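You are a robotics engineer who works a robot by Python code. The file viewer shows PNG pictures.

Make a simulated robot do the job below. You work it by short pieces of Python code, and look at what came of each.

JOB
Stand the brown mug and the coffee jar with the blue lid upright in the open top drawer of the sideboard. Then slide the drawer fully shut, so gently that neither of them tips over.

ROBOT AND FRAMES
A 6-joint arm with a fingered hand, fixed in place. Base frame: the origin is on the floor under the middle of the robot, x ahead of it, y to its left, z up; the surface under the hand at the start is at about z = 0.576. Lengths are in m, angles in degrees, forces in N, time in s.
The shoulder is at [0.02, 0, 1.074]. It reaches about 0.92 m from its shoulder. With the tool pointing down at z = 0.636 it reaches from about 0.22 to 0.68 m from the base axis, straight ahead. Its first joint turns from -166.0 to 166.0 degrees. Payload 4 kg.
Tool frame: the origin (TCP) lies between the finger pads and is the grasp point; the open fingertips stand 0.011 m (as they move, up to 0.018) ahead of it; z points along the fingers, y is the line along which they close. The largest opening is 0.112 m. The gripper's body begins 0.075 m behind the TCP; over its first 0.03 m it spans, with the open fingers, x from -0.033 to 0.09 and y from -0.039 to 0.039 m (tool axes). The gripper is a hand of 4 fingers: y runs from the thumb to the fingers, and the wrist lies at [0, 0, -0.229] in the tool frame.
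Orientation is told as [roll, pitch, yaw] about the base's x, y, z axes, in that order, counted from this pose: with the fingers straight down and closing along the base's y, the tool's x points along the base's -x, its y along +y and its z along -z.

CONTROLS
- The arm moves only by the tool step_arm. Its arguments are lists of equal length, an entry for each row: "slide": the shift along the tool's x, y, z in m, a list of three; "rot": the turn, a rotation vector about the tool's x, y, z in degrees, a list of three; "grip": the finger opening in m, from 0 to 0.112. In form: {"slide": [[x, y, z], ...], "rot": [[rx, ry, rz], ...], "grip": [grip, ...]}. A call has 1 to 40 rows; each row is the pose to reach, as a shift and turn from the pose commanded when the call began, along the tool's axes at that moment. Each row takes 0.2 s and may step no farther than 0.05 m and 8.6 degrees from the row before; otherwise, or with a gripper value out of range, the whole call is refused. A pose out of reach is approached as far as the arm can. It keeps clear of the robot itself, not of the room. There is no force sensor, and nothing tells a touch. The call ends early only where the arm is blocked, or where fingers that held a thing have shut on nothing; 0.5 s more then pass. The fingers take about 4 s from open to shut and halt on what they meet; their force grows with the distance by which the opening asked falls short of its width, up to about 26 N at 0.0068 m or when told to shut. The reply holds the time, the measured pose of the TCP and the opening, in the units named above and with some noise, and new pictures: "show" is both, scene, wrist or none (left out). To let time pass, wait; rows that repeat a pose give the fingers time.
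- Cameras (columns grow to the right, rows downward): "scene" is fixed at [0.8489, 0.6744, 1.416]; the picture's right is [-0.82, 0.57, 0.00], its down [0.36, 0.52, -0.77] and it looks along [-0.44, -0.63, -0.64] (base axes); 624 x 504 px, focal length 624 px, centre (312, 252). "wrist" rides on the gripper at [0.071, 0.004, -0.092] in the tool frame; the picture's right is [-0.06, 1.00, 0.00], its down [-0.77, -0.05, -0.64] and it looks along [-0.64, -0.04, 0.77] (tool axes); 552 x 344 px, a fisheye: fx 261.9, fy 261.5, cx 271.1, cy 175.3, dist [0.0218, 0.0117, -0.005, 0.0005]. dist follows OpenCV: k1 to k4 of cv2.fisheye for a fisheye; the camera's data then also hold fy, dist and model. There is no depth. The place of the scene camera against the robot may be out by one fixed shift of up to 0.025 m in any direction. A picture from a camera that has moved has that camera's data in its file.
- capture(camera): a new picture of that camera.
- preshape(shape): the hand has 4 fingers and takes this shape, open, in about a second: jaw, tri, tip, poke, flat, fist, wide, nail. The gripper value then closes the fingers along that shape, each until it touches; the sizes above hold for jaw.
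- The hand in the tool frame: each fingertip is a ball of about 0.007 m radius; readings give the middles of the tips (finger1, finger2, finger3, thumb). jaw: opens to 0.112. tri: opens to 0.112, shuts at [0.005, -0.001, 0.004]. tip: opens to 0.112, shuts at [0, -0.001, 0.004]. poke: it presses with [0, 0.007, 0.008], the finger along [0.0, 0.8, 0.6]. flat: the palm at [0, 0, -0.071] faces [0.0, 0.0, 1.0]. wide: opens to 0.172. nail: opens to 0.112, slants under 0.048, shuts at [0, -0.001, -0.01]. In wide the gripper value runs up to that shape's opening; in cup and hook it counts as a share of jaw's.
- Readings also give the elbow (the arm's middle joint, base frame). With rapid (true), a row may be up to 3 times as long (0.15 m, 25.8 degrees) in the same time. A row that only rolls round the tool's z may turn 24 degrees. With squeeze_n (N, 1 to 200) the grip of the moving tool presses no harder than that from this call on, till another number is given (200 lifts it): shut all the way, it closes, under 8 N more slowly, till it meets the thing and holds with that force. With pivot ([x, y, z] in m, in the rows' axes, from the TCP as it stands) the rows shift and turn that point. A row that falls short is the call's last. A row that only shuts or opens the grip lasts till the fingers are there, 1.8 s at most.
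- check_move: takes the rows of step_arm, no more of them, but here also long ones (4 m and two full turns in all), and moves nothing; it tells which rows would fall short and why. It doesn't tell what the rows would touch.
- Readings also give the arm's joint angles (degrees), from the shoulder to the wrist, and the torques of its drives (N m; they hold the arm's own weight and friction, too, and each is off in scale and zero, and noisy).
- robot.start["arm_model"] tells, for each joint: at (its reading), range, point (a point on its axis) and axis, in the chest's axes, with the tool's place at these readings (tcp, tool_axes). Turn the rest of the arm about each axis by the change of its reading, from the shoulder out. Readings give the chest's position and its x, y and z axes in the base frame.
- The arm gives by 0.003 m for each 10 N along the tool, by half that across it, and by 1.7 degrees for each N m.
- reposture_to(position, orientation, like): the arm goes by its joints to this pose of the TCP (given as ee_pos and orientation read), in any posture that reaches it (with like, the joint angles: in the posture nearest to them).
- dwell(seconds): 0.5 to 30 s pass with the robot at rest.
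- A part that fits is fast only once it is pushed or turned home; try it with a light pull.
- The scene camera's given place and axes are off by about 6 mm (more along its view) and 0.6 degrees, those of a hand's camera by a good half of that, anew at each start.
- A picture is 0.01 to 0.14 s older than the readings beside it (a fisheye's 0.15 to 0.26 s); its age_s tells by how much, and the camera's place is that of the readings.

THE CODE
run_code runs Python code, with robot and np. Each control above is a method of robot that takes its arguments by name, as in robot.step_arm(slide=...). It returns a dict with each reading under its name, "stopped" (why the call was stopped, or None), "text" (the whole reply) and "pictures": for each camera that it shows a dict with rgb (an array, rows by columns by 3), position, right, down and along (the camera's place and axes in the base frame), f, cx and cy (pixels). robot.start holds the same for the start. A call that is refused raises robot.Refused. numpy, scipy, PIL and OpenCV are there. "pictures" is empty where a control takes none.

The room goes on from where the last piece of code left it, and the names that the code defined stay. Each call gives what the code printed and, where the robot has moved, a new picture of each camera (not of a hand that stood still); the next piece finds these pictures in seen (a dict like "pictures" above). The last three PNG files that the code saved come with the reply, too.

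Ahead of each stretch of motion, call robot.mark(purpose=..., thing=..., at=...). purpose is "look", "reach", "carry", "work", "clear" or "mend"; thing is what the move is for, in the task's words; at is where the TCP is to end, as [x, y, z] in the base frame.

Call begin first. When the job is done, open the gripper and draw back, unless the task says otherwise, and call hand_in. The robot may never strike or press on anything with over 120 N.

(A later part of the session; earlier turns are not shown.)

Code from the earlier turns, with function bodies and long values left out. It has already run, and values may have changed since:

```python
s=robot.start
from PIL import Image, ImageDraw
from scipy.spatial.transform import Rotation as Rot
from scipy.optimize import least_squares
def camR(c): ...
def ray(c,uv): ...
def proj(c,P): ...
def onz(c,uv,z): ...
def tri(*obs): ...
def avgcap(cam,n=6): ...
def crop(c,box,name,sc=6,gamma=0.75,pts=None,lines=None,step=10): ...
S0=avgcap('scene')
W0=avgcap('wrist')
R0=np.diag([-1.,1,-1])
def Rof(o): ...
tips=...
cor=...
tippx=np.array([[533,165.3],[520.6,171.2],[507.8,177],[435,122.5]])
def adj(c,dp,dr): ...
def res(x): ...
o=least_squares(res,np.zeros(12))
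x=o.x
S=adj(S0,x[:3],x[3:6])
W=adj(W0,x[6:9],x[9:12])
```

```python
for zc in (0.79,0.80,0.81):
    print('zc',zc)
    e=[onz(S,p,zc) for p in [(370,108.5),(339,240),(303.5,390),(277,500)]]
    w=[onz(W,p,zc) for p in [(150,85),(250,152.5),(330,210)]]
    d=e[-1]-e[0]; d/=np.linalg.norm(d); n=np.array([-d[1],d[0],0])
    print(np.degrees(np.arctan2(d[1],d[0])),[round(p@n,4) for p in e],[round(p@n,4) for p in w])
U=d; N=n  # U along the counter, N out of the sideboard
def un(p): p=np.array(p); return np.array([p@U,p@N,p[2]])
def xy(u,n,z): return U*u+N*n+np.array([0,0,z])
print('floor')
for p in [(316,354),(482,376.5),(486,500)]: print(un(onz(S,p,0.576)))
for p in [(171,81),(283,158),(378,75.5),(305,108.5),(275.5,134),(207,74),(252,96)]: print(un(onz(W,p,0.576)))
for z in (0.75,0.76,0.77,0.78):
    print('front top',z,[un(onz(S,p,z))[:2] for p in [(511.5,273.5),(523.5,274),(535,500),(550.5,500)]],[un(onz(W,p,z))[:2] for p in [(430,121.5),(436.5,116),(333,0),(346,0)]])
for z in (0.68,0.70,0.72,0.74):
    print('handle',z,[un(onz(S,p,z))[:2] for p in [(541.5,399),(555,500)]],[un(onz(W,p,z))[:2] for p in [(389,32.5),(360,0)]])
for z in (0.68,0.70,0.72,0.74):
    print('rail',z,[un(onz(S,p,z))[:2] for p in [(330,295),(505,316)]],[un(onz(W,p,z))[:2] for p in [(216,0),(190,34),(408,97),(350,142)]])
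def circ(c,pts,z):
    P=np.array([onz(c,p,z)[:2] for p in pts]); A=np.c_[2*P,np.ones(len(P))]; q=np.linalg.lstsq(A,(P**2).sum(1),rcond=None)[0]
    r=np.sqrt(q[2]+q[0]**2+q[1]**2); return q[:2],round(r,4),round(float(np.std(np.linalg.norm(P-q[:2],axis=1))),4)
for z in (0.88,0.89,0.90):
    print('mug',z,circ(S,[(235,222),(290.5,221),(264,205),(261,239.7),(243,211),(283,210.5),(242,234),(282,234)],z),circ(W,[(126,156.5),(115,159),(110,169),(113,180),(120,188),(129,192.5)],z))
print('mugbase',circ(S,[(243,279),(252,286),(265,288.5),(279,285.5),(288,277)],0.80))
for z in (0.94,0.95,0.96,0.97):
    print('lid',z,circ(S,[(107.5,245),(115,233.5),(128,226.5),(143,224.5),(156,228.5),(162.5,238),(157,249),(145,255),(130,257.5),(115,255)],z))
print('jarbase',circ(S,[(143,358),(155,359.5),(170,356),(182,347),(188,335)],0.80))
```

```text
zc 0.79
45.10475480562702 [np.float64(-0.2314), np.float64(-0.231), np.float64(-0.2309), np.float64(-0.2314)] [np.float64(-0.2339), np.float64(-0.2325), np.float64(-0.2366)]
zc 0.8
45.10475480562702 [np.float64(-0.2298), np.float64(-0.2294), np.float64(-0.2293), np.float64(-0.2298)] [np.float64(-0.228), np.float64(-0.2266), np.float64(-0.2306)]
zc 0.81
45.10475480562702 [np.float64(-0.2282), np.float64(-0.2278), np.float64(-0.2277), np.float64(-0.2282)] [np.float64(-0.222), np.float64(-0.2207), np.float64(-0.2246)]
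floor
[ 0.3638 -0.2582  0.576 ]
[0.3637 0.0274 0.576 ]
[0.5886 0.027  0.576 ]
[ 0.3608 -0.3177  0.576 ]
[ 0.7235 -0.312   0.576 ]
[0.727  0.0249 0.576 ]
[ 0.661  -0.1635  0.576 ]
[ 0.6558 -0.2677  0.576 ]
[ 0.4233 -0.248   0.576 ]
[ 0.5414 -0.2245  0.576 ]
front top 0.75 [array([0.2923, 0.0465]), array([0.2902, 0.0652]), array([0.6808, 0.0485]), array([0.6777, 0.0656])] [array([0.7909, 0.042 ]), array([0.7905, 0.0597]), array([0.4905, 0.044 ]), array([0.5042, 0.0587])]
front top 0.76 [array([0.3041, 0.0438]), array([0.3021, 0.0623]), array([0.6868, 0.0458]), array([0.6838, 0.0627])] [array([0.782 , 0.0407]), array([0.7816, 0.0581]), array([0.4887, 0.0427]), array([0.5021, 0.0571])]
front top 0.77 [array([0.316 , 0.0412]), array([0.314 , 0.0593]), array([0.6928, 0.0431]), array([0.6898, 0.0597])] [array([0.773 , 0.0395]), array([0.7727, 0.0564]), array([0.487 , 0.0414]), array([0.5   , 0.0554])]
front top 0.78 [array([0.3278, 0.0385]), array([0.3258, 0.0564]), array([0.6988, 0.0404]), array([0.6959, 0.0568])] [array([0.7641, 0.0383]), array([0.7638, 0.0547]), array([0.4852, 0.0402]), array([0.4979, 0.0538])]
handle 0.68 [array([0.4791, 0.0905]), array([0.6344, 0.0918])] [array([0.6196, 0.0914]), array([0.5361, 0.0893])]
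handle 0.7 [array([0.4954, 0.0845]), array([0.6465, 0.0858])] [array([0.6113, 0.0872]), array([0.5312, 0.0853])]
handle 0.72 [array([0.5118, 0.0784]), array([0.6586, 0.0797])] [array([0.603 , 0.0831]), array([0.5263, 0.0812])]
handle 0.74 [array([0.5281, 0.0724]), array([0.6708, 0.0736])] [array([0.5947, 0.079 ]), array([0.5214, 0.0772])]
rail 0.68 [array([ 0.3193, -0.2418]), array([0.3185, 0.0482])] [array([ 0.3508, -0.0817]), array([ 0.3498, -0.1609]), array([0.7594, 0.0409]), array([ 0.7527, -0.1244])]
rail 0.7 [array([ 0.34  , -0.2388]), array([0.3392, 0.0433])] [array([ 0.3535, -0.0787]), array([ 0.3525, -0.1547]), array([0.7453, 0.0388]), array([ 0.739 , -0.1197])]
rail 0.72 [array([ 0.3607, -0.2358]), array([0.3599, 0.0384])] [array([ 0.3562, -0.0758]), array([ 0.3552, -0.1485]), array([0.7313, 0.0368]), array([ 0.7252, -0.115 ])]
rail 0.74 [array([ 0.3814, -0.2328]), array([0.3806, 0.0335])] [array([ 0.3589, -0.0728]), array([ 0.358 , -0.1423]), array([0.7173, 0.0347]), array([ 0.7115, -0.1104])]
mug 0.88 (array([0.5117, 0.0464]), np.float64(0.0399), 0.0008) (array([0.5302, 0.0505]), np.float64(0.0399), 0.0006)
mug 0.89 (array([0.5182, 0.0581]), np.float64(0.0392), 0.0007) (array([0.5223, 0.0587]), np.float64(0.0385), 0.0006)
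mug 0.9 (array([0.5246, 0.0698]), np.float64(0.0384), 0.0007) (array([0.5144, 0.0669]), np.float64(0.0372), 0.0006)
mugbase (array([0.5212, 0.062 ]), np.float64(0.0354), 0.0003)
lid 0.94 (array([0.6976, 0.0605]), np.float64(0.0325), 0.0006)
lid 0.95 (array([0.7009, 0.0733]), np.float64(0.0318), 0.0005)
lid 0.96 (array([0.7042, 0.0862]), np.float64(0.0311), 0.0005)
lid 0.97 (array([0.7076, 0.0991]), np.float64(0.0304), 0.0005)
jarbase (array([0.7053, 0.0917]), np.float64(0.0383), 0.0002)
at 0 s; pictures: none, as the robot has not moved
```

```python
ZC=0.798
h=onz(S,(314.5,253),0.845); print('handle',h,np.degrees(np.arctan2(h[1]-0.061,h[0]-0.520)))
print('handle hl',tri((S,(300.3,238.3)),(W,(156.4,147.2))))
print('bin base corner',onz(S,(143.5,397),ZC))
for z in(0.9,0.92,0.94): print('bin rim',onz(S,(141,318),z),onz(S,(30,295),z),onz(W,(222,266.5),z))
for z in(0.98,1.0,1.02): print('bottle cap',onz(S,(35,197),z))
print('door handle top',[ (un(t[0]),t[1]) for t in [tri((S,(357.5,252)),(W,(130,35)))]])
print('wall', un(onz(S,(172,94),ZC)),un(onz(S,(75,215),ZC)))
from scipy.spatial.transform import Slerp
from scipy.interpolate import CubicSpline
am=s['arm_model']
cmd={'p':np.array([0.3734,0.2838,1.0740]),'R':Rof([0,0,0]),'g':0.112}
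def Rty(yaw,tilt=0,roll=0):
    # fingers lean outward along heading yaw by tilt; roll about the tool axis
    return Rot.from_euler('z',yaw,degrees=True).as_matrix()@Rot.from_euler('y',-tilt,degrees=True).as_matrix()@Rot.from_euler('z',roll,degrees=True).as_matrix()@R0
def rows_of(Ps,Rs,Gs):
    return dict(slide=[list(map(float,cmd['R'].T@(p-cmd['p']))) for p in Ps],
      rot=[list(map(float,Rot.from_matrix(cmd['R'].T@R).as_rotvec(degrees=True))) for R in Rs],grip=[float(g) for g in Gs])
def fk(q):
    T=np.eye(4); pts=[]
    for i in range(7):
        a=np.array(am['axis'][i]); p=np.array(am['point'][i]); pts.append((T@np.r_[p,1])[:3]+[0,0,1.074])
        if np.linalg.norm(a)<.5: continue
        R=Rot.from_rotvec(a*np.radians(q[i]-am['at'][i])).as_matrix(); M=np.eye(4);M[:3,:3]=R;M[:3,3]=p-R@p; T=T@M
    return (T@np.r_[am['tcp'],1])[:3]+[0,0,1.074],T[:3,:3]@np.array(am['tool_axes']).T,np.array(pts)
def ik(p,R,q0=None):
    q0=np.array(am['at'] if q0 is None else q0,float); idx=[0,1,3,4,5,6]
    def f(x):
        q=q0.copy();q[idx]=x;a,b,_=fk(q); return np.r_[(a-p)*10,Rot.from_matrix(b@R.T).as_rotvec()]
    rg=np.array(am['range'])[idx]; o=least_squares(f,q0[idx],bounds=(rg[:,0],rg[:,1])); q=q0.copy();q[idx]=o.x; return q.round(1),round(float(np.linalg.norm(o.fun)),4)
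print('mug',ik([0.52,0.061,0.868],Rty(-22)))
for t in(10,15,20,25):
    print('jar',t,ik([0.705,0.09,0.952],Rty(7,t)),ik([0.69,0.088,1.02],Rty(7,t)),ik([0.67,0.085,1.08],Rty(7,t)))
print('mug place',xy(0.585,-0.075,0.646),ik(xy(0.585,-0.075,0.646),Rty(10)))
print('jar place',xy(0.46,-0.09,0.73),ik(xy(0.46,-0.09,0.73),Rty(35,20)))
for roll in(0,90,180,-90):
  for n in (0.09,-0.24): print('push',roll,n,ik(xy(0.544,n,0.73),Rty(-45,45,roll)))
```

```text
handle [0.467  0.1112 0.845 ] 136.52504579549253
handle hl (array([0.4854, 0.1073, 0.8741]), [0.0036, 0.0036])
bin base corner [0.7601 0.1699 0.798 ]
bin rim [0.7342 0.1469 0.9   ] [0.8283 0.0348 0.9   ] [0.7576 0.1587 0.9   ]
bin rim [0.7389 0.1673 0.92  ] [0.8294 0.0596 0.92  ] [0.7237 0.1683 0.92  ]
bin rim [0.7436 0.1877 0.94  ] [0.8305 0.0843 0.94  ] [0.6898 0.1779 0.94  ]
bottle cap [ 0.7787 -0.0398  0.98  ]
bottle cap [ 0.7822 -0.0071  1.    ]
bottle cap [0.7857 0.0256 1.02  ]
door handle top [(array([ 0.2683, -0.2039,  0.7393]), [0.0004, 0.0004])]
wall [-0.136  -0.6722  0.798 ] [ 0.3249 -0.6739  0.798 ]
mug (array([ -6.9,  44.9,   0. , 100.2,  -0. ,  34.9, -61. ]), 0.0)
jar 10 (array([ -7.5,  59.5,   0. ,  49.2,   0.2,  61.3, -89.6]), 0.0) (array([ -7.5,  53.3,   0. ,  49.5,   0.2,  67.1, -89.7]), 0.0) (array([ -7.5,  47.6,   0. ,  50. ,   0.3,  72.4, -89.8]), 0.0)
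jar 15 (array([ -7.5,  55.6,   0. ,  58.7,   0.2,  50.7, -89.6]), 0.0) (array([ -7.6,  49.2,   0. ,  58.9,   0.3,  56.8, -89.7]), 0.0) (array([ -7.5,  43.4,   0. ,  59.2,   0.3,  62.3, -89.7]), 0.0)
jar 20 (array([ -7.6,  52.5,   0. ,  66.5,   0.3,  41. , -89.6]), 0.0) (array([ -7.6,  46. ,   0. ,  66.8,   0.3,  47.2, -89.7]), 0.0) (array([ -7.5,  40. ,   0. ,  67.1,   0.3,  52.9, -89.7]), 0.0)
jar 25 (array([ -7.6,  50.2,   0. ,  73.3,   0.3,  31.6, -89.6]), 0.0) (array([ -7.6,  43.3,   0. ,  73.7,   0.3,  38. , -89.7]), 0.0) (array([ -7.6,  37.1,   0. ,  74. ,   0.3,  43.9, -89.7]), 0.0)
mug place [0.466  0.3615 0.646 ] (array([-39. ,  78.5,   0. ,  70.8,  -0. ,  30.7, -61. ]), 0.0)
jar place [0.3884 0.2623 0.73  ] (array([-35.6,  58.1,   0. , 124.3,   0.2, -22.4, -89.4]), 0.0)
push 0 0.09 (array([-78.6,  87.1,   0. ,  50.7,  66. ,  49.9, -16.6]), 0.0)
push 0 -0.24 (array([-44.3,  76.2,   0. ,  80.2,  47.4,  16. , -17.6]), 0.0)
push 90 0.09 (array([ -78.6,   87.1,    0. ,   50.7,   66. ,   49.9, -106.6]), 0.0)
push 90 -0.24 (array([ -44.3,   76.2,    0. ,   80.2,   47.4,   16. , -107.6]), 0.0)
push 180 0.09 (array([ -77.3,   77.3,    0. ,   72.2,   48.1,   37.7, -172. ]), 0.1758)
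push 180 -0.24 (array([ -46.4,   75.8,    0. ,   91.8,   49.4,   -1.1, -172. ]), 0.3562)
push -90 0.09 (array([-78.6,  87.2,   0. ,  50.6,  66.1,  49.9,  73.3]), 0.0)
push -90 -0.24 (array([-44.4,  76.3,   0. ,  80.2,  47.4,  16. ,  72.4]), 0.0)
at 0 s; pictures: none, as the robot has not moved
```

```python
def plan(wps,R1=None,g1=None,n=None,v=0.16,blend=0.04,rspan=(0,1),gspan=(0,1),ease=(0.3,0.3)):
    P=[cmd['p']]+[np.array(w,float) for w in wps]; pts=[P[0]]
    for i in range(1,len(P)-1):
        a,b,c=P[i-1],P[i],P[i+1]; la=np.linalg.norm(b-a); lc=np.linalg.norm(c-b)
        bl=blend[i-1] if hasattr(blend,'__len__') else blend
        A=b+(a-b)/la*min(bl,la*(0.5 if i>1 else 0.9)); C=b+(c-b)/lc*min(bl,lc*(0.5 if i<len(P)-2 else 0.9))
        pts+=[(1-t)**2*A+2*t*(1-t)*b+t*t*C for t in np.linspace(0,1,15)]
    pts.append(P[-1]); pts=np.array(pts); sl=np.r_[0,np.cumsum(np.linalg.norm(np.diff(pts,axis=0),axis=1)+1e-9)]; L=sl[-1]
    R1=cmd['R'] if R1 is None else R1; g1=cmd['g'] if g1 is None else g1
    if n is None: n=int(np.clip(np.ceil(L/v/0.2/0.7),3,40))
    tt=np.linspace(0,1,2001); vel=np.minimum(1,np.minimum(tt/max(ease[0],1e-6),(1-tt)/max(ease[1],1e-6))); ss=np.cumsum(vel); ss=(ss-ss[0])/(ss[-1]-ss[0])
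    f=np.interp(np.arange(1,n+1)/n,tt,ss)
    Ps=[np.array([np.interp(k*L,sl,pts[:,j]) for j in range(3)]) for k in f]
    sp=lambda k,s_: float(np.clip((k-s_[0])/(s_[1]-s_[0]),0,1))
    SL=Slerp([0,1],Rot.from_matrix([cmd['R'],R1]))
    Rs=[SL(sp(k,rspan)).as_matrix() for k in f]; Gs=[cmd['g']+(g1-cmd['g'])*sp(k,gspan) for k in f]
    return Ps,Rs,Gs
def run(pl,**kw):
    global last
    Ps,Rs,Gs=pl
    last=robot.step_arm(**rows_of(Ps,Rs,Gs),**kw)
    cmd.update(p=Ps[-1].copy(),R=Rs[-1].copy(),g=Gs[-1])
    print(last['text']); print('stopped',last['stopped'],'err',np.array(last['ee_pos'])-cmd['p'],'rows',len(Ps))
    return last
def chk(pl): print(robot.check_move(**rows_of(*pl))['text'])
pl=plan([[0.50,0.09,1.01],[0.520,0.061,0.955]],Rty(-20),v=0.2,blend=0.06)
chk(pl)
robot.mark(purpose='reach',thing='brown mug',at=[0.520,0.061,0.868])
run(pl)
```

```text
every row is in reach
fingertips at the last pose, as now bent (base frame): [[0.523, 0.126, 0.95], [0.541, 0.119, 0.95], [0.559, 0.113, 0.95], [0.498, 0.001, 0.952]]
time: 2.7
ee_pos: [0.52, 0.0627, 0.9545]
orientation: [0.0, -0.3, -20.2]
finger_gap: 0.112
shape: jaw
fingertips: [[0.0193, 0.0625, 0.005], [0.0003, 0.0612, 0.0046], [-0.0189, 0.0618, 0.0062], [-0.0002, -0.0639, 0.0032]]
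joint angles: [-7.1, 36.3, 0.0, 97.6, 0.0, 45.9, -62.7]
joint torques: [-0.92, -19.63, 0.31, -5.04, 0.04, -0.1, 0.12]
elbow: [0.2752, 0.0319, 1.367]
joints allow a turn about the tool's z of: [230.0, -110.0]
chest position: [0.0001, -0.001, 1.074]
chest axes: [[1.0, 0.0, 0.0], [0.0, 1.0, 0.0], [0.0, 0.0, 1.0]]
stopped None err [ 0.      0.0017 -0.0005] rows 11
at 3 s; pictures: scene, wrist
```

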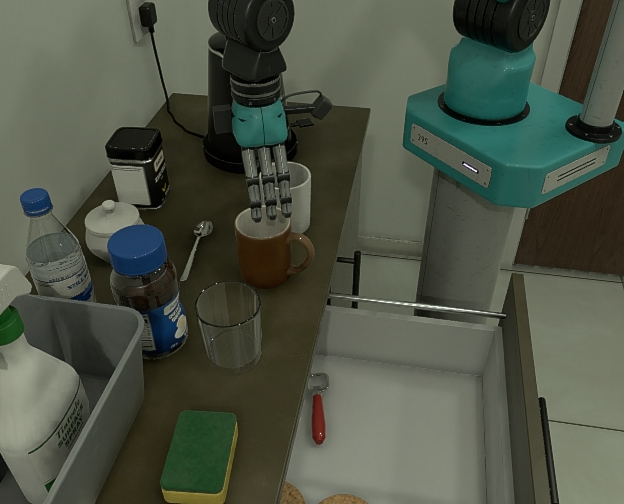

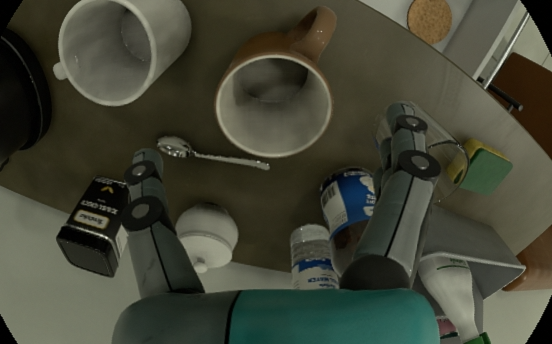

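```python
S1=avgcap('scene',3); W1=avgcap('wrist',3); L1=last
def ring(c,z,r,n=60): t=np.linspace(0,2*np.pi,n); return np.c_[c[0]+r*np.cos(t),c[1]+r*np.sin(t),np.full(n,z)]
TIPS=np.array([[0.019,0.063,0.004],[0,0.063,0.004],[-0.019,0.063,0.004],[0,-0.064,0.003]])
def tipsw(r): return np.array(r['ee_pos'])+np.array(r['fingertips'])@Rof(r['orientation']).T
crop(W1,(150,0,400,260),'a.png',6,lines=[proj(W1,ring((0.52,0.061),0.892,0.039)),proj(W1,ring((0.705,0.09),0.80,0.038))])
crop(S1,(190,120,340,300),'b.png',7,pts=proj(S,tipsw(last)),lines=[proj(S,ring((0.52,0.061),0.892,0.039))])
```

```text
at 3 s; pictures: a.png, b.png
```

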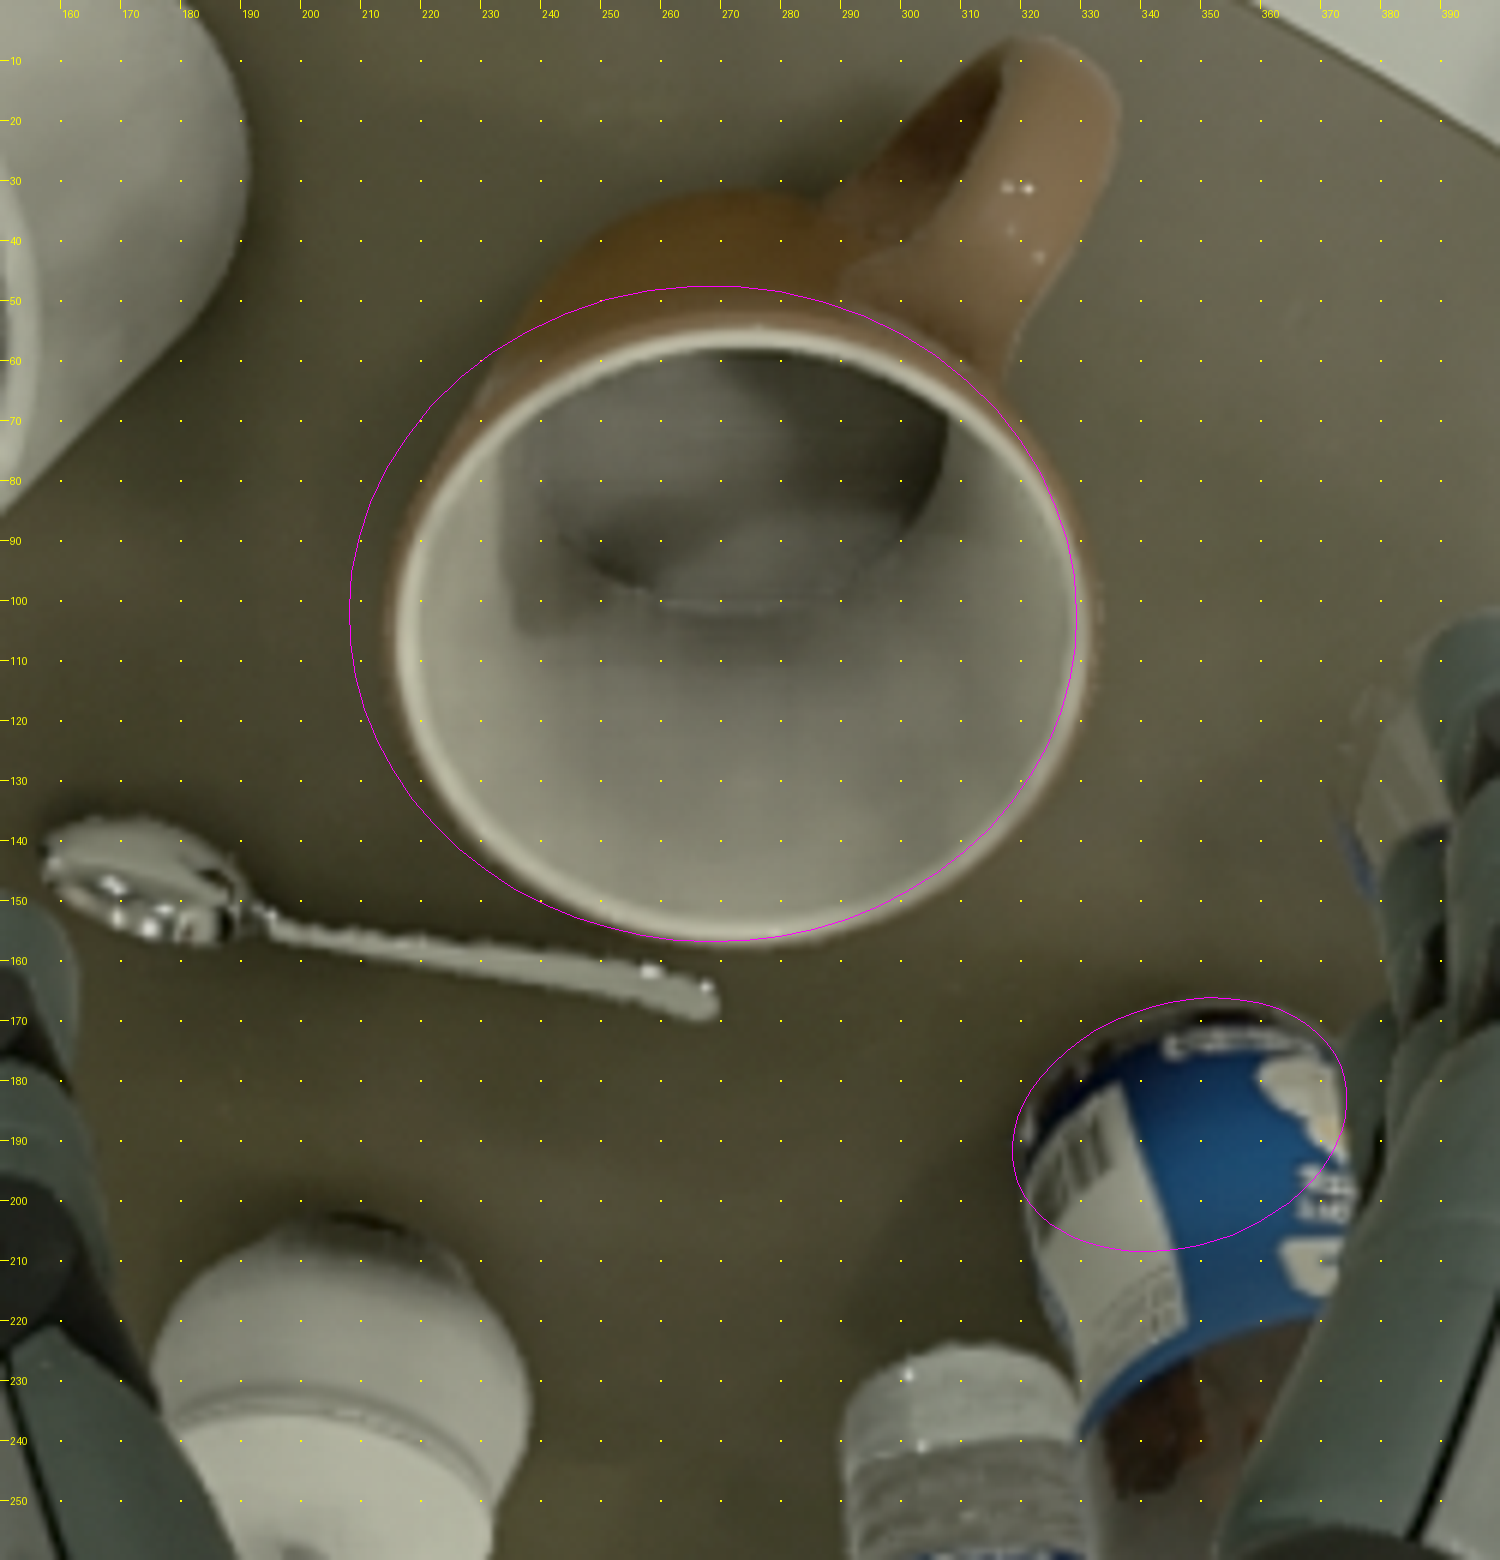

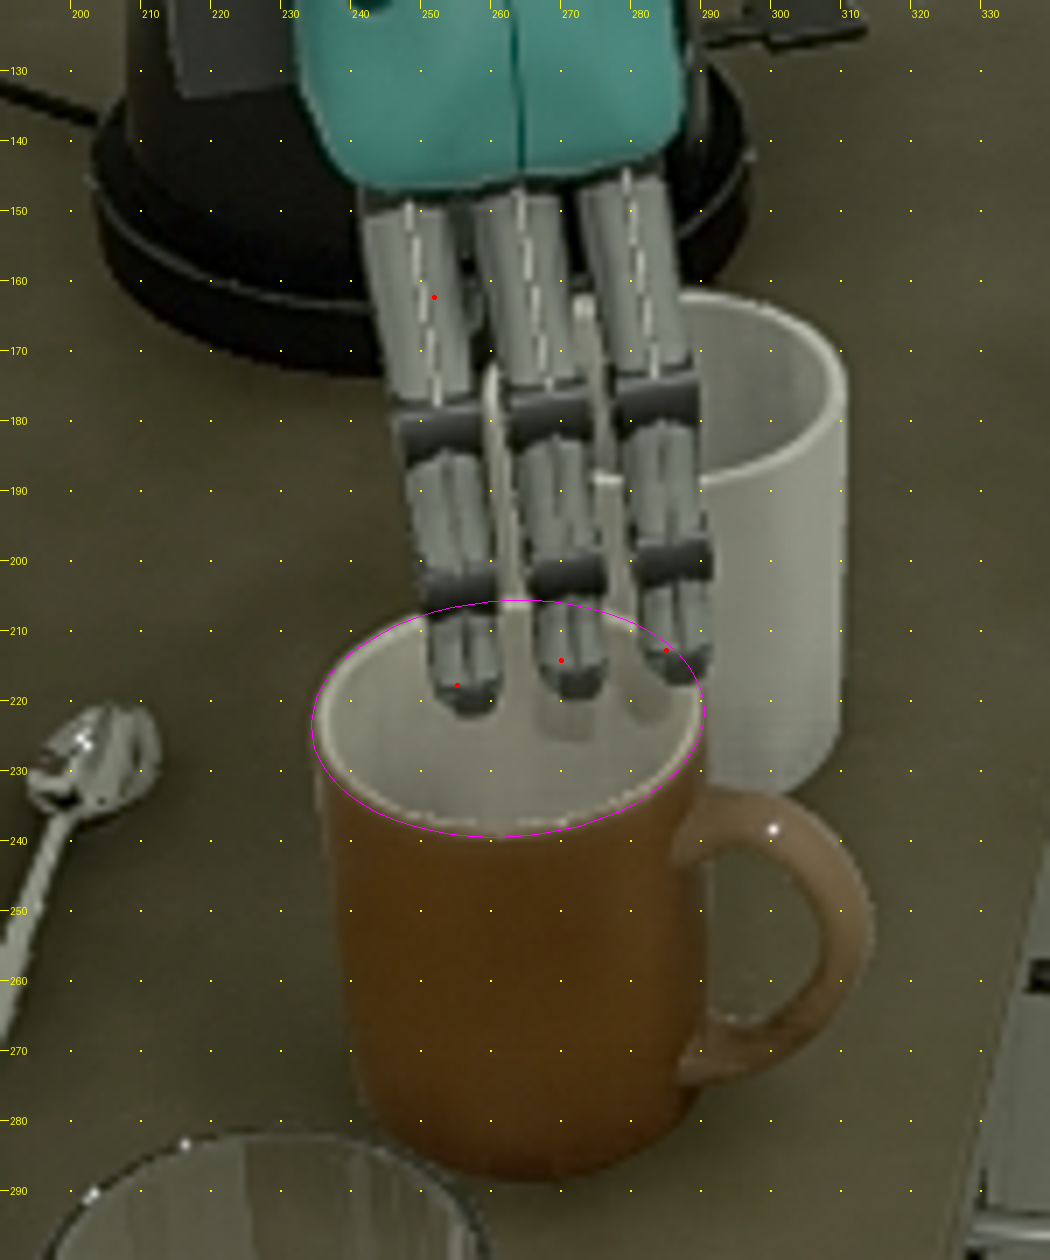

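```python
def adjw(c,x):
    R=camR(c); return adj(c,R@x[:3],R@x[3:6])
rimS=[(235.8,222),(289.5,221),(264,206),(261,238.7),(243.5,211.8),(282.3,211.2),(242.6,233.3),(281.4,233.3)]
rimW0=[(126,157.3),(115.5,159.8),(110.8,169),(113.7,179.6),(120.5,187.4),(129,191.8)]
rimW1=[(217.5,105),(330,105),(273,56),(273,155),(240,65.5),(310,67.5),(230,138),(316,138),(222,85),(325.5,85)]
tp1=np.array([[286.7,213],[271.3,215.2],[256.5,217.5]])
cor3={'knob':((108.5,205),(98.5,235.5),(199,268.5)),'spoon':((203.5,229),(98,164.5),(174,147)),'spend':((183,280.5),None,(269,166.5))}
def res2(x):
    S=adj(S0,x[:3],x[3:6]); Wa=adj(adjw(W0,x[6:12]),x[16:19],x[19:22]); Wb=adj(adjw(W1,x[6:12]),x[22:25],x[25:28]); r=[]
    r+=list(((proj(S,tips)-tippx)/1.5).ravel())+list(((proj(S,tipsw(L1)[:3])-tp1)/1.5).ravel())
    for k,(a,b) in cor.items():
        if k in cor3: continue
        p,_=tri((S,a),(Wa,b)); w=2 if k=='glassrim' else 0.8
        r+=list((proj(S,p)[0]-a)/w)+list((proj(Wa,p)[0]-b)/w)
        if k=='ophead': r.append((p[2]-0.580)/0.005)
    for k,uv in cor3.items():
        ob=[(c,u) for c,u in zip((S,Wa,Wb),uv) if u]; p,_=tri(*ob)
        for c,u in ob: r+=list((proj(c,p)[0]-u)/1.0)
    for c,pp in((S,rimS),(Wa,rimW0),(Wb,rimW1)):
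        r+=[(np.linalg.norm(onz(c,p,x[14])[:2]-x[12:14])-x[15])/0.001 for p in pp]
    r+=list(x[:3]/0.015)+list(x[3:6]/np.radians(0.5))+list(x[6:9]/0.003)+list(x[9:12]/np.radians(0.35))
    r+=list(x[16:19]/0.0006)+list(x[19:22]/np.radians(0.15))+list(x[22:25]/0.0006)+list(x[25:28]/np.radians(0.15))
    return np.array(r)
x0=np.zeros(28);x0[12:16]=[0.52,0.061,0.892,0.038]
o=least_squares(res2,x0); X1=x=o.x; print(x[:3],np.degrees(x[3:6]),x[6:9],np.degrees(x[9:12]),x[12:16],o.cost)
S=adj(S0,x[:3],x[3:6]); WX=x[6:12]; Wa=adj(adjw(W0,WX),x[16:19],x[19:22]); Wb=adj(adjw(W1,WX),x[22:25],x[25:28])
for k,uv in cor3.items(): print(k,*tri(*[(c,u) for c,u in zip((S,Wa,Wb),uv) if u]))
for k,(a,b) in cor.items(): print(k,*tri((S,a),(Wa,b)))
h=onz(Wb,(328,10),0.86); print(np.degrees(np.arctan2(h[1]-x[13],h[0]-x[12])))
for z in(0.79,0.795,0.80):
    print(z,'mugbase',circ(S,[(243,279),(252,286),(265,288.5),(279,285.5),(288,277)],z),'jar',circ(S,[(143,358),(155,359.5),(170,356),(182,347),(188,335)],z),circ(Wb,[(320.5,190),(326,180),(337,172),(355,168),(368,172)],z))
```

```text
[ 0.0081 -0.0003  0.002 ] [ 0.0972 -0.4883  0.1713] [-0.002   0.0015 -0.0049] [-0.0596 -0.0677 -0.1215] [0.5216 0.0611 0.8929 0.0371] 8.693435232565898
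knob [ 0.6819 -0.1103  0.8874] [0.0001, 0.0011, 0.0011]
spoon [ 0.5539 -0.0787  0.8064] [0.0003, 0.0004, 0.0003]
spend [0.6315 0.0076 0.799 ] [0.0007, 0.0007]
knob [ 0.682  -0.109   0.8878] [0.0003, 0.0003]
wm [ 0.432  -0.0201  0.8925] [0.0009, 0.0009]
spoon [ 0.5537 -0.0789  0.8062] [0.0003, 0.0003]
optip [0.5427 0.2277 0.58  ] [0.0005, 0.0005]
opst [0.4931 0.1545 0.5825] [0.0006, 0.0006]
ophead [0.4747 0.1282 0.58  ] [0.0013, 0.0013]
spc [0.7438 0.2921 0.8228] [0.0002, 0.0002]
glassrim [0.6372 0.1726 0.8876] [0.0012, 0.0012]
label [0.6884 0.1134 0.868 ] [0.0006, 0.0006]
125.8394970891834
0.79 mugbase (array([0.5175, 0.0518]), np.float64(0.0361), 0.0003) jar (array([0.705 , 0.0818]), np.float64(0.039), 0.0002) (array([0.7204, 0.0895]), np.float64(0.0399), 0.0001)
0.795 mugbase (array([0.5202, 0.0568]), np.float64(0.0358), 0.0003) jar (array([0.7062, 0.0866]), np.float64(0.0387), 0.0002) (array([0.7153, 0.0895]), np.float64(0.0392), 0.0001)
0.8 mugbase (array([0.5229, 0.0617]), np.float64(0.0355), 0.0003) jar (array([0.7074, 0.0913]), np.float64(0.0384), 0.0002) (array([0.7101, 0.0895]), np.float64(0.0384), 0.0001)
at 3 s; pictures: none, as the robot has not moved
```

```python
ZC=0.80
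robot.mark(purpose='reach',thing='brown mug',at=[0.5215,0.061,0.870])
Ps,Rs,Gs=plan([[0.5215,0.0605,0.870]],Rty(-22),g1=0.102,n=7)
Ps+= [Ps[-1]]*2; Rs+=[Rs[-1]]*2; Gs+=[0.096,0.06]
run((Ps,Rs,Gs),squeeze_n=16)
```

```text
time: 6.7
ee_pos: [0.5203, 0.0604, 0.8703]
orientation: [0.0, 0.0, -22.1]
finger_gap: 0.0688
shape: jaw
fingertips: [[0.0191, 0.038, 0.004], [0.0002, 0.0443, 0.0046], [-0.019, 0.0399, 0.0037], [0.0001, -0.044, 0.003]]
joint angles: [-6.9, 44.7, 0.0, 100.2, 0.0, 35.1, -61.0]
joint torques: [-0.69, -20.28, 0.16, -4.01, -0.08, -0.08, 0.12]
elbow: [0.3187, 0.0346, 1.3233]
joints allow a turn about the tool's z of: [230.0, -110.0]
chest position: [0.0001, -0.001, 1.074]
chest axes: [[1.0, 0.0, 0.0], [0.0, 1.0, 0.0], [0.0, 0.0, 1.0]]
stopped None err [-0.0012 -0.0001  0.0003] rows 9
at 7 s; pictures: scene, wrist
```

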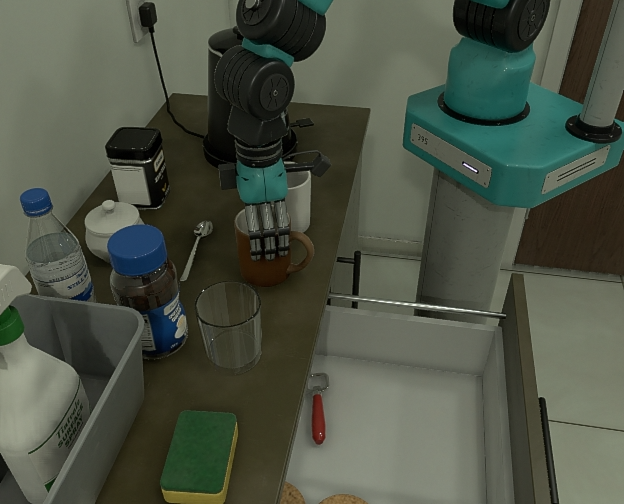

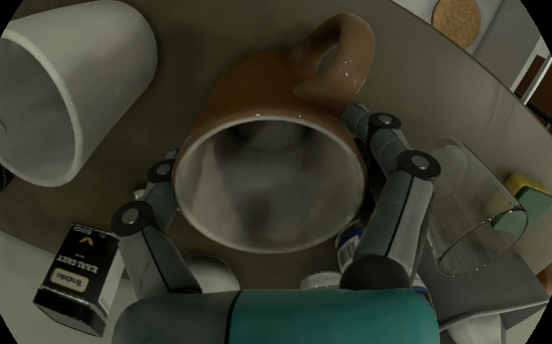

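```python
WG=seen['wrist']
pm=xy(0.578,-0.075,0.646)
robot.mark(purpose='carry',thing='brown mug',at=list(map(float,pm)))
pl=plan([[0.5205,0.0625,0.93],xy(0.578,-0.075,0.92),xy(0.578,-0.075,0.666)],Rty(15),v=0.17,blend=[0.04,0.08],rspan=(0.08,0.65))
chk(pl); run(pl)
```

```text
every row is in reach
fingertips at the last pose, as now bent (base frame): [[0.433, 0.388, 0.662], [0.45, 0.399, 0.661], [0.469, 0.4, 0.662], [0.472, 0.314, 0.663]]
time: 11.7
ee_pos: [0.4611, 0.3567, 0.665]
orientation: [0.1, -0.1, 15.0]
finger_gap: 0.0678
shape: jaw
fingertips: [[0.0191, 0.038, 0.004], [0.0004, 0.0438, 0.0045], [-0.019, 0.0399, 0.0037], [0.0001, -0.044, 0.003]]
joint angles: [-38.9, 75.1, 0.0, 75.2, -0.1, 29.5, -66.0]
joint torques: [-0.36, -26.54, 0.32, -4.67, -0.1, -0.14, 0.11]
elbow: [0.3201, 0.2418, 1.1379]
joints allow a turn about the tool's z of: [230.0, -100.0]
chest position: [0.0001, -0.001, 1.074]
chest axes: [[1.0, 0.0, -0.0001], [0.0, 1.0, 0.0], [0.0001, 0.0, 1.0]]
stopped None err [ 0.      0.0002 -0.001 ] rows 24
at 12 s; pictures: scene, wrist
```

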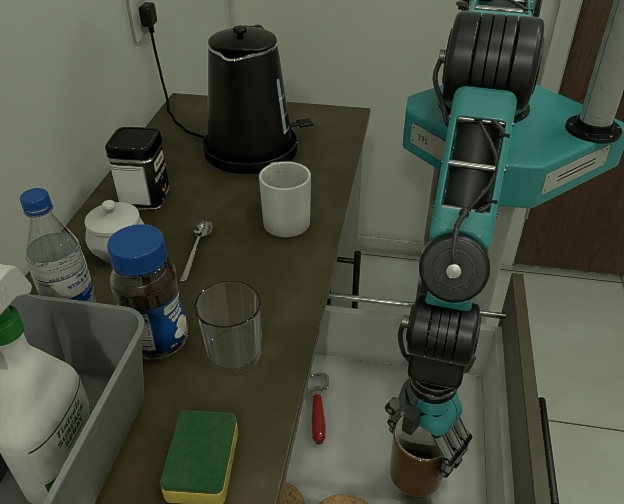

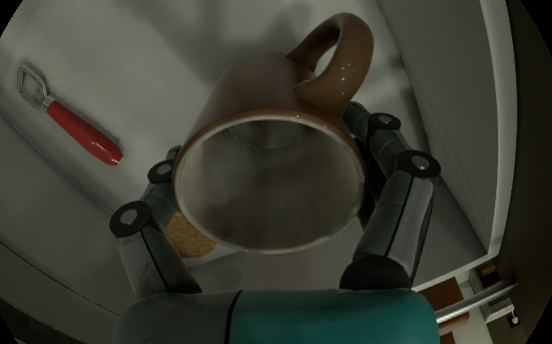

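```python
W2r=avgcap('wrist',4); W2=adjw(W2r,WX); L2=last
crop(W2,(0,40,240,280),'a.png',6)
for k,uv in {'optip':(121.5,160.5),'opst':(51,105),'ophead':(32.5,83)}.items():
    print(k,tri((S,cor[k][0]),(Wa,cor[k][1]),(W2,uv)),tri((Wa,cor[k][1]),(W2,uv)))
```

```text
optip (array([0.5434, 0.2287, 0.5834]), [0.0011, 0.0021, 0.0018]) (array([0.5421, 0.2289, 0.5858]), [0.0018, 0.0018])
opst (array([0.4936, 0.1548, 0.5821]), [0.0011, 0.0006, 0.0012]) (array([0.4941, 0.1548, 0.5808]), [0.0007, 0.0007])
ophead (array([0.475 , 0.1281, 0.5768]), [0.0019, 0.0022, 0.0024]) (array([0.478 , 0.1244, 0.5706]), [0.0002, 0.0002])
at 12 s; pictures: a.png
```

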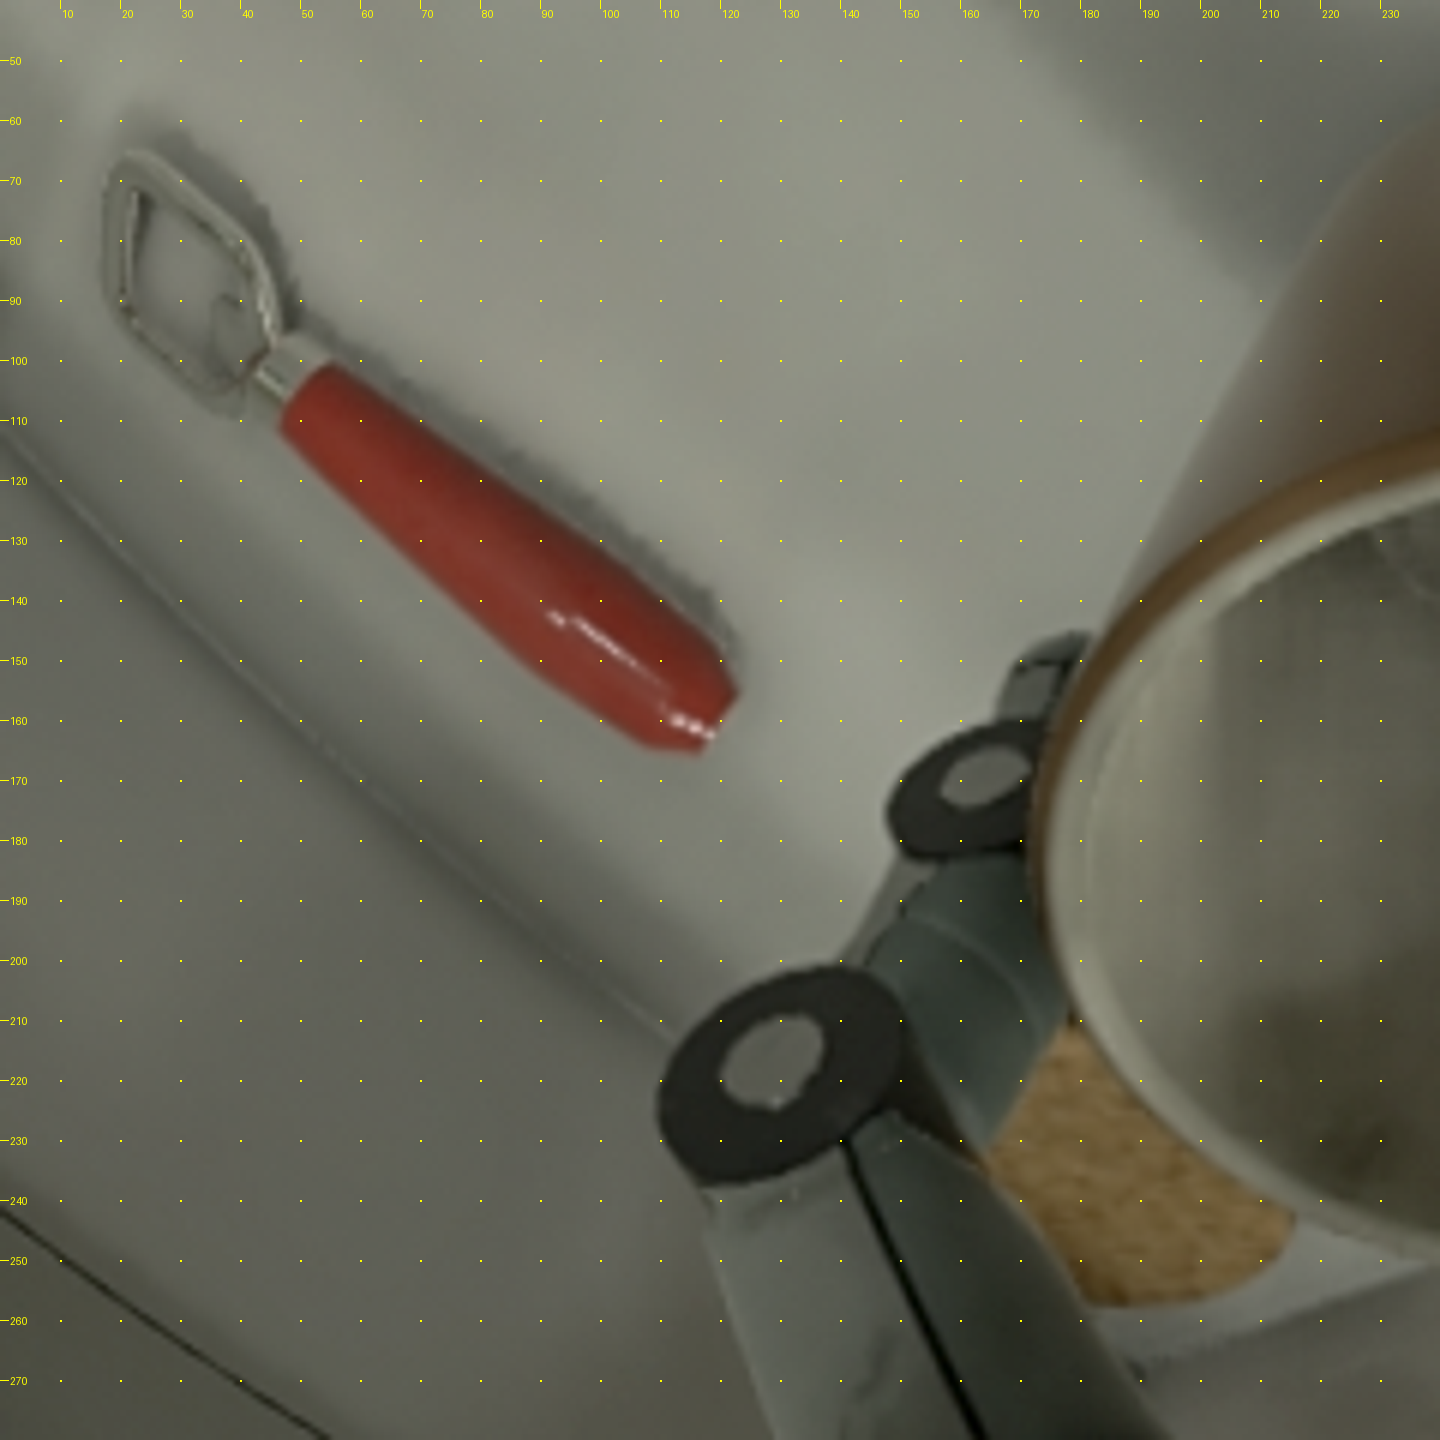

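```python
run(plan([xy(0.578,-0.075,0.6455)],n=5,ease=(0.2,0.6)))
```

```text
time: 13.0
ee_pos: [0.4605, 0.3559, 0.6453]
orientation: [0.1, -0.1, 15.0]
finger_gap: 0.0677
shape: jaw
fingertips: [[0.0191, 0.038, 0.004], [0.0004, 0.0438, 0.0045], [-0.0191, 0.0386, 0.004], [0.0001, -0.044, 0.003]]
joint angles: [-38.9, 77.7, 0.0, 73.3, -0.1, 28.7, -66.0]
joint torques: [-0.54, -25.76, 0.31, -4.16, -0.3, -0.1, 0.1]
elbow: [0.3224, 0.2427, 1.1212]
joints allow a turn about the tool's z of: [230.0, -100.0]
chest position: [0.0001, -0.001, 1.074]
chest axes: [[1.0, 0.0, 0.0], [0.0, 1.0, 0.0], [0.0, 0.0, 1.0]]
stopped None err [-0.0006 -0.0006 -0.0002] rows 5
at 13 s; pictures: scene, wrist
```

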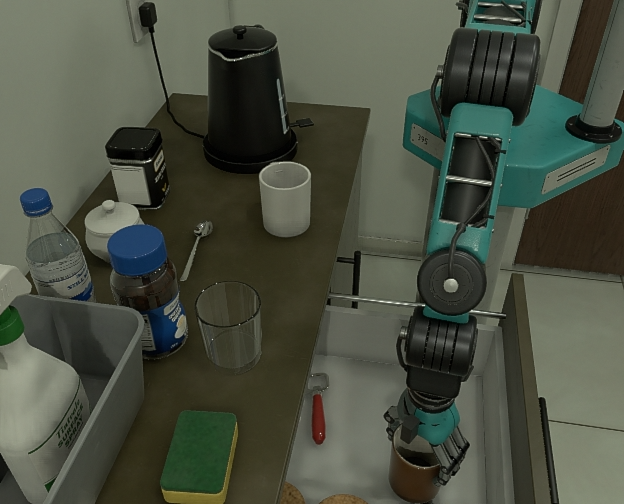

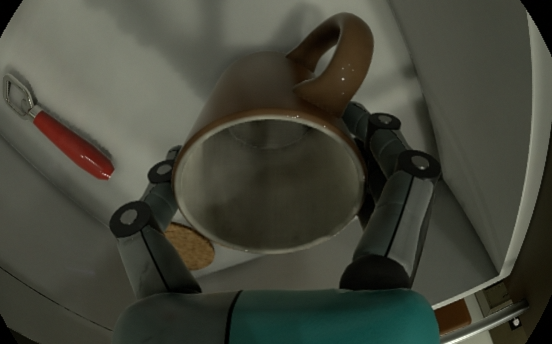

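```python
lidS=[(107.5,245),(115,233.5),(128,226.5),(143,224.5),(156,228.5),(162.5,238),(157,249),(145,255),(130,257.5),(115,255)]
for z in (0.96,0.965): print(z,circ(S,lidS,z))
print('bottle',circ(Wb,[(290.5,238),(296,228),(310,223.5),(322,226),(329,234)],0.805))
robot.mark(purpose='clear',thing='brown mug',at=list(map(float,cmd['p'])))
run(([cmd['p']]*2,[cmd['R']]*2,[0.080,0.104]))
RJ=Rty(7,15); PJ=np.array([0.708,0.0905,0.951]); pre=PJ-RJ[:,2]*0.06
robot.mark(purpose='reach',thing='coffee jar with the blue lid',at=list(map(float,PJ)))
pl=plan([xy(0.578,-0.075,1.03),pre],RJ,v=0.22,blend=0.16,rspan=(0.25,0.95),ease=(0.25,0.25))
chk(pl); run(pl)
```

```text
0.96 (array([0.7059, 0.085 ]), np.float64(0.0312), 0.0005)
0.965 (array([0.7075, 0.0915]), np.float64(0.0309), 0.0005)
bottle (array([0.7776, 0.0118]), np.float64(0.0303), 0.0006)
time: 15.3
ee_pos: [0.4604, 0.3559, 0.6453]
orientation: [0.2, -0.1, 15.0]
finger_gap: 0.1033
shape: jaw
fingertips: [[0.0194, 0.0583, 0.0044], [-0.0004, 0.0586, 0.0047], [-0.0191, 0.0585, 0.0037], [0.0003, -0.0602, 0.0036]]
joint angles: [-38.9, 77.8, 0.0, 73.3, -0.1, 28.8, -66.0]
joint torques: [-0.43, -24.51, 0.13, -3.54, -0.07, -0.1, 0.11]
elbow: [0.3224, 0.2427, 1.1212]
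joints allow a turn about the tool's z of: [230.0, -100.0]
chest position: [0.0001, -0.001, 1.074]
chest axes: [[1.0, 0.0, 0.0], [0.0, 1.0, 0.0], [0.0, 0.0, 1.0]]
stopped None err [-0.0007 -0.0006 -0.0002] rows 2
every row is in reach
fingertips at the last pose, as now bent (base frame): [[0.668, 0.145, 1.0], [0.686, 0.147, 1.005], [0.704, 0.15, 1.01], [0.701, 0.029, 1.006]]
time: 20.3
ee_pos: [0.6928, 0.0889, 1.0089]
orientation: [0.0, -15.0, 6.8]
finger_gap: 0.1034
shape: jaw
fingertips: [[0.0194, 0.0583, 0.0044], [-0.0004, 0.0586, 0.0047], [-0.0191, 0.0585, 0.0037], [0.0003, -0.0602, 0.0036]]
joint angles: [-7.6, 50.3, 0.0, 59.0, 0.3, 55.7, -89.5]
joint torques: [-0.64, -24.05, 0.41, -6.72, 0.06, -0.21, 0.09]
elbow: [0.3399, 0.0422, 1.296]
joints allow a turn about the tool's z of: [260.0, -80.0]
chest position: [0.0001, -0.001, 1.074]
chest axes: [[1.0, 0.0, 0.0], [0.0, 1.0, 0.0], [0.0, 0.0, 1.0]]
stopped None err [ 0.0002  0.0003 -0.0001] rows 22
at 20 s; pictures: scene, wrist
```

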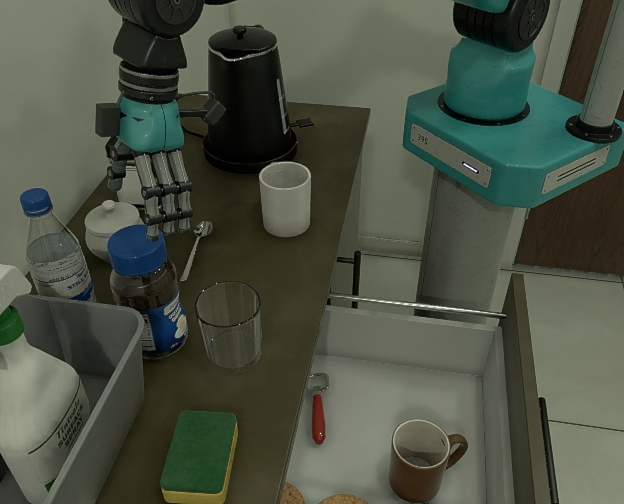

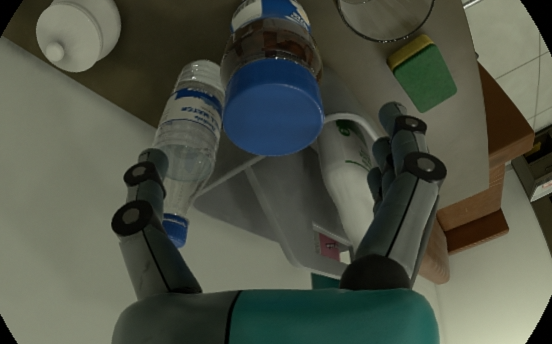

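```python
W3=adjw(avgcap('wrist',3),WX); S3=avgcap('scene',3)
crop(W3,(150,0,400,260),'a.png',5,lines=[proj(W3,ring((0.7075,0.0905),z,0.031)) for z in(0.964,0.94)])
crop(S3,(70,140,240,380),'b.png',6,pts=proj(S,tipsw(last)),lines=[proj(S,ring((0.7075,0.0905),z,0.031)) for z in(0.964,0.94)])
print('cap',tri((S,(36,202)),(W3,(174,231))))
```

```text
cap (array([0.787 , 0.0148, 1.0059]), [0.0018, 0.0018])
at 20 s; pictures: a.png, b.png
```

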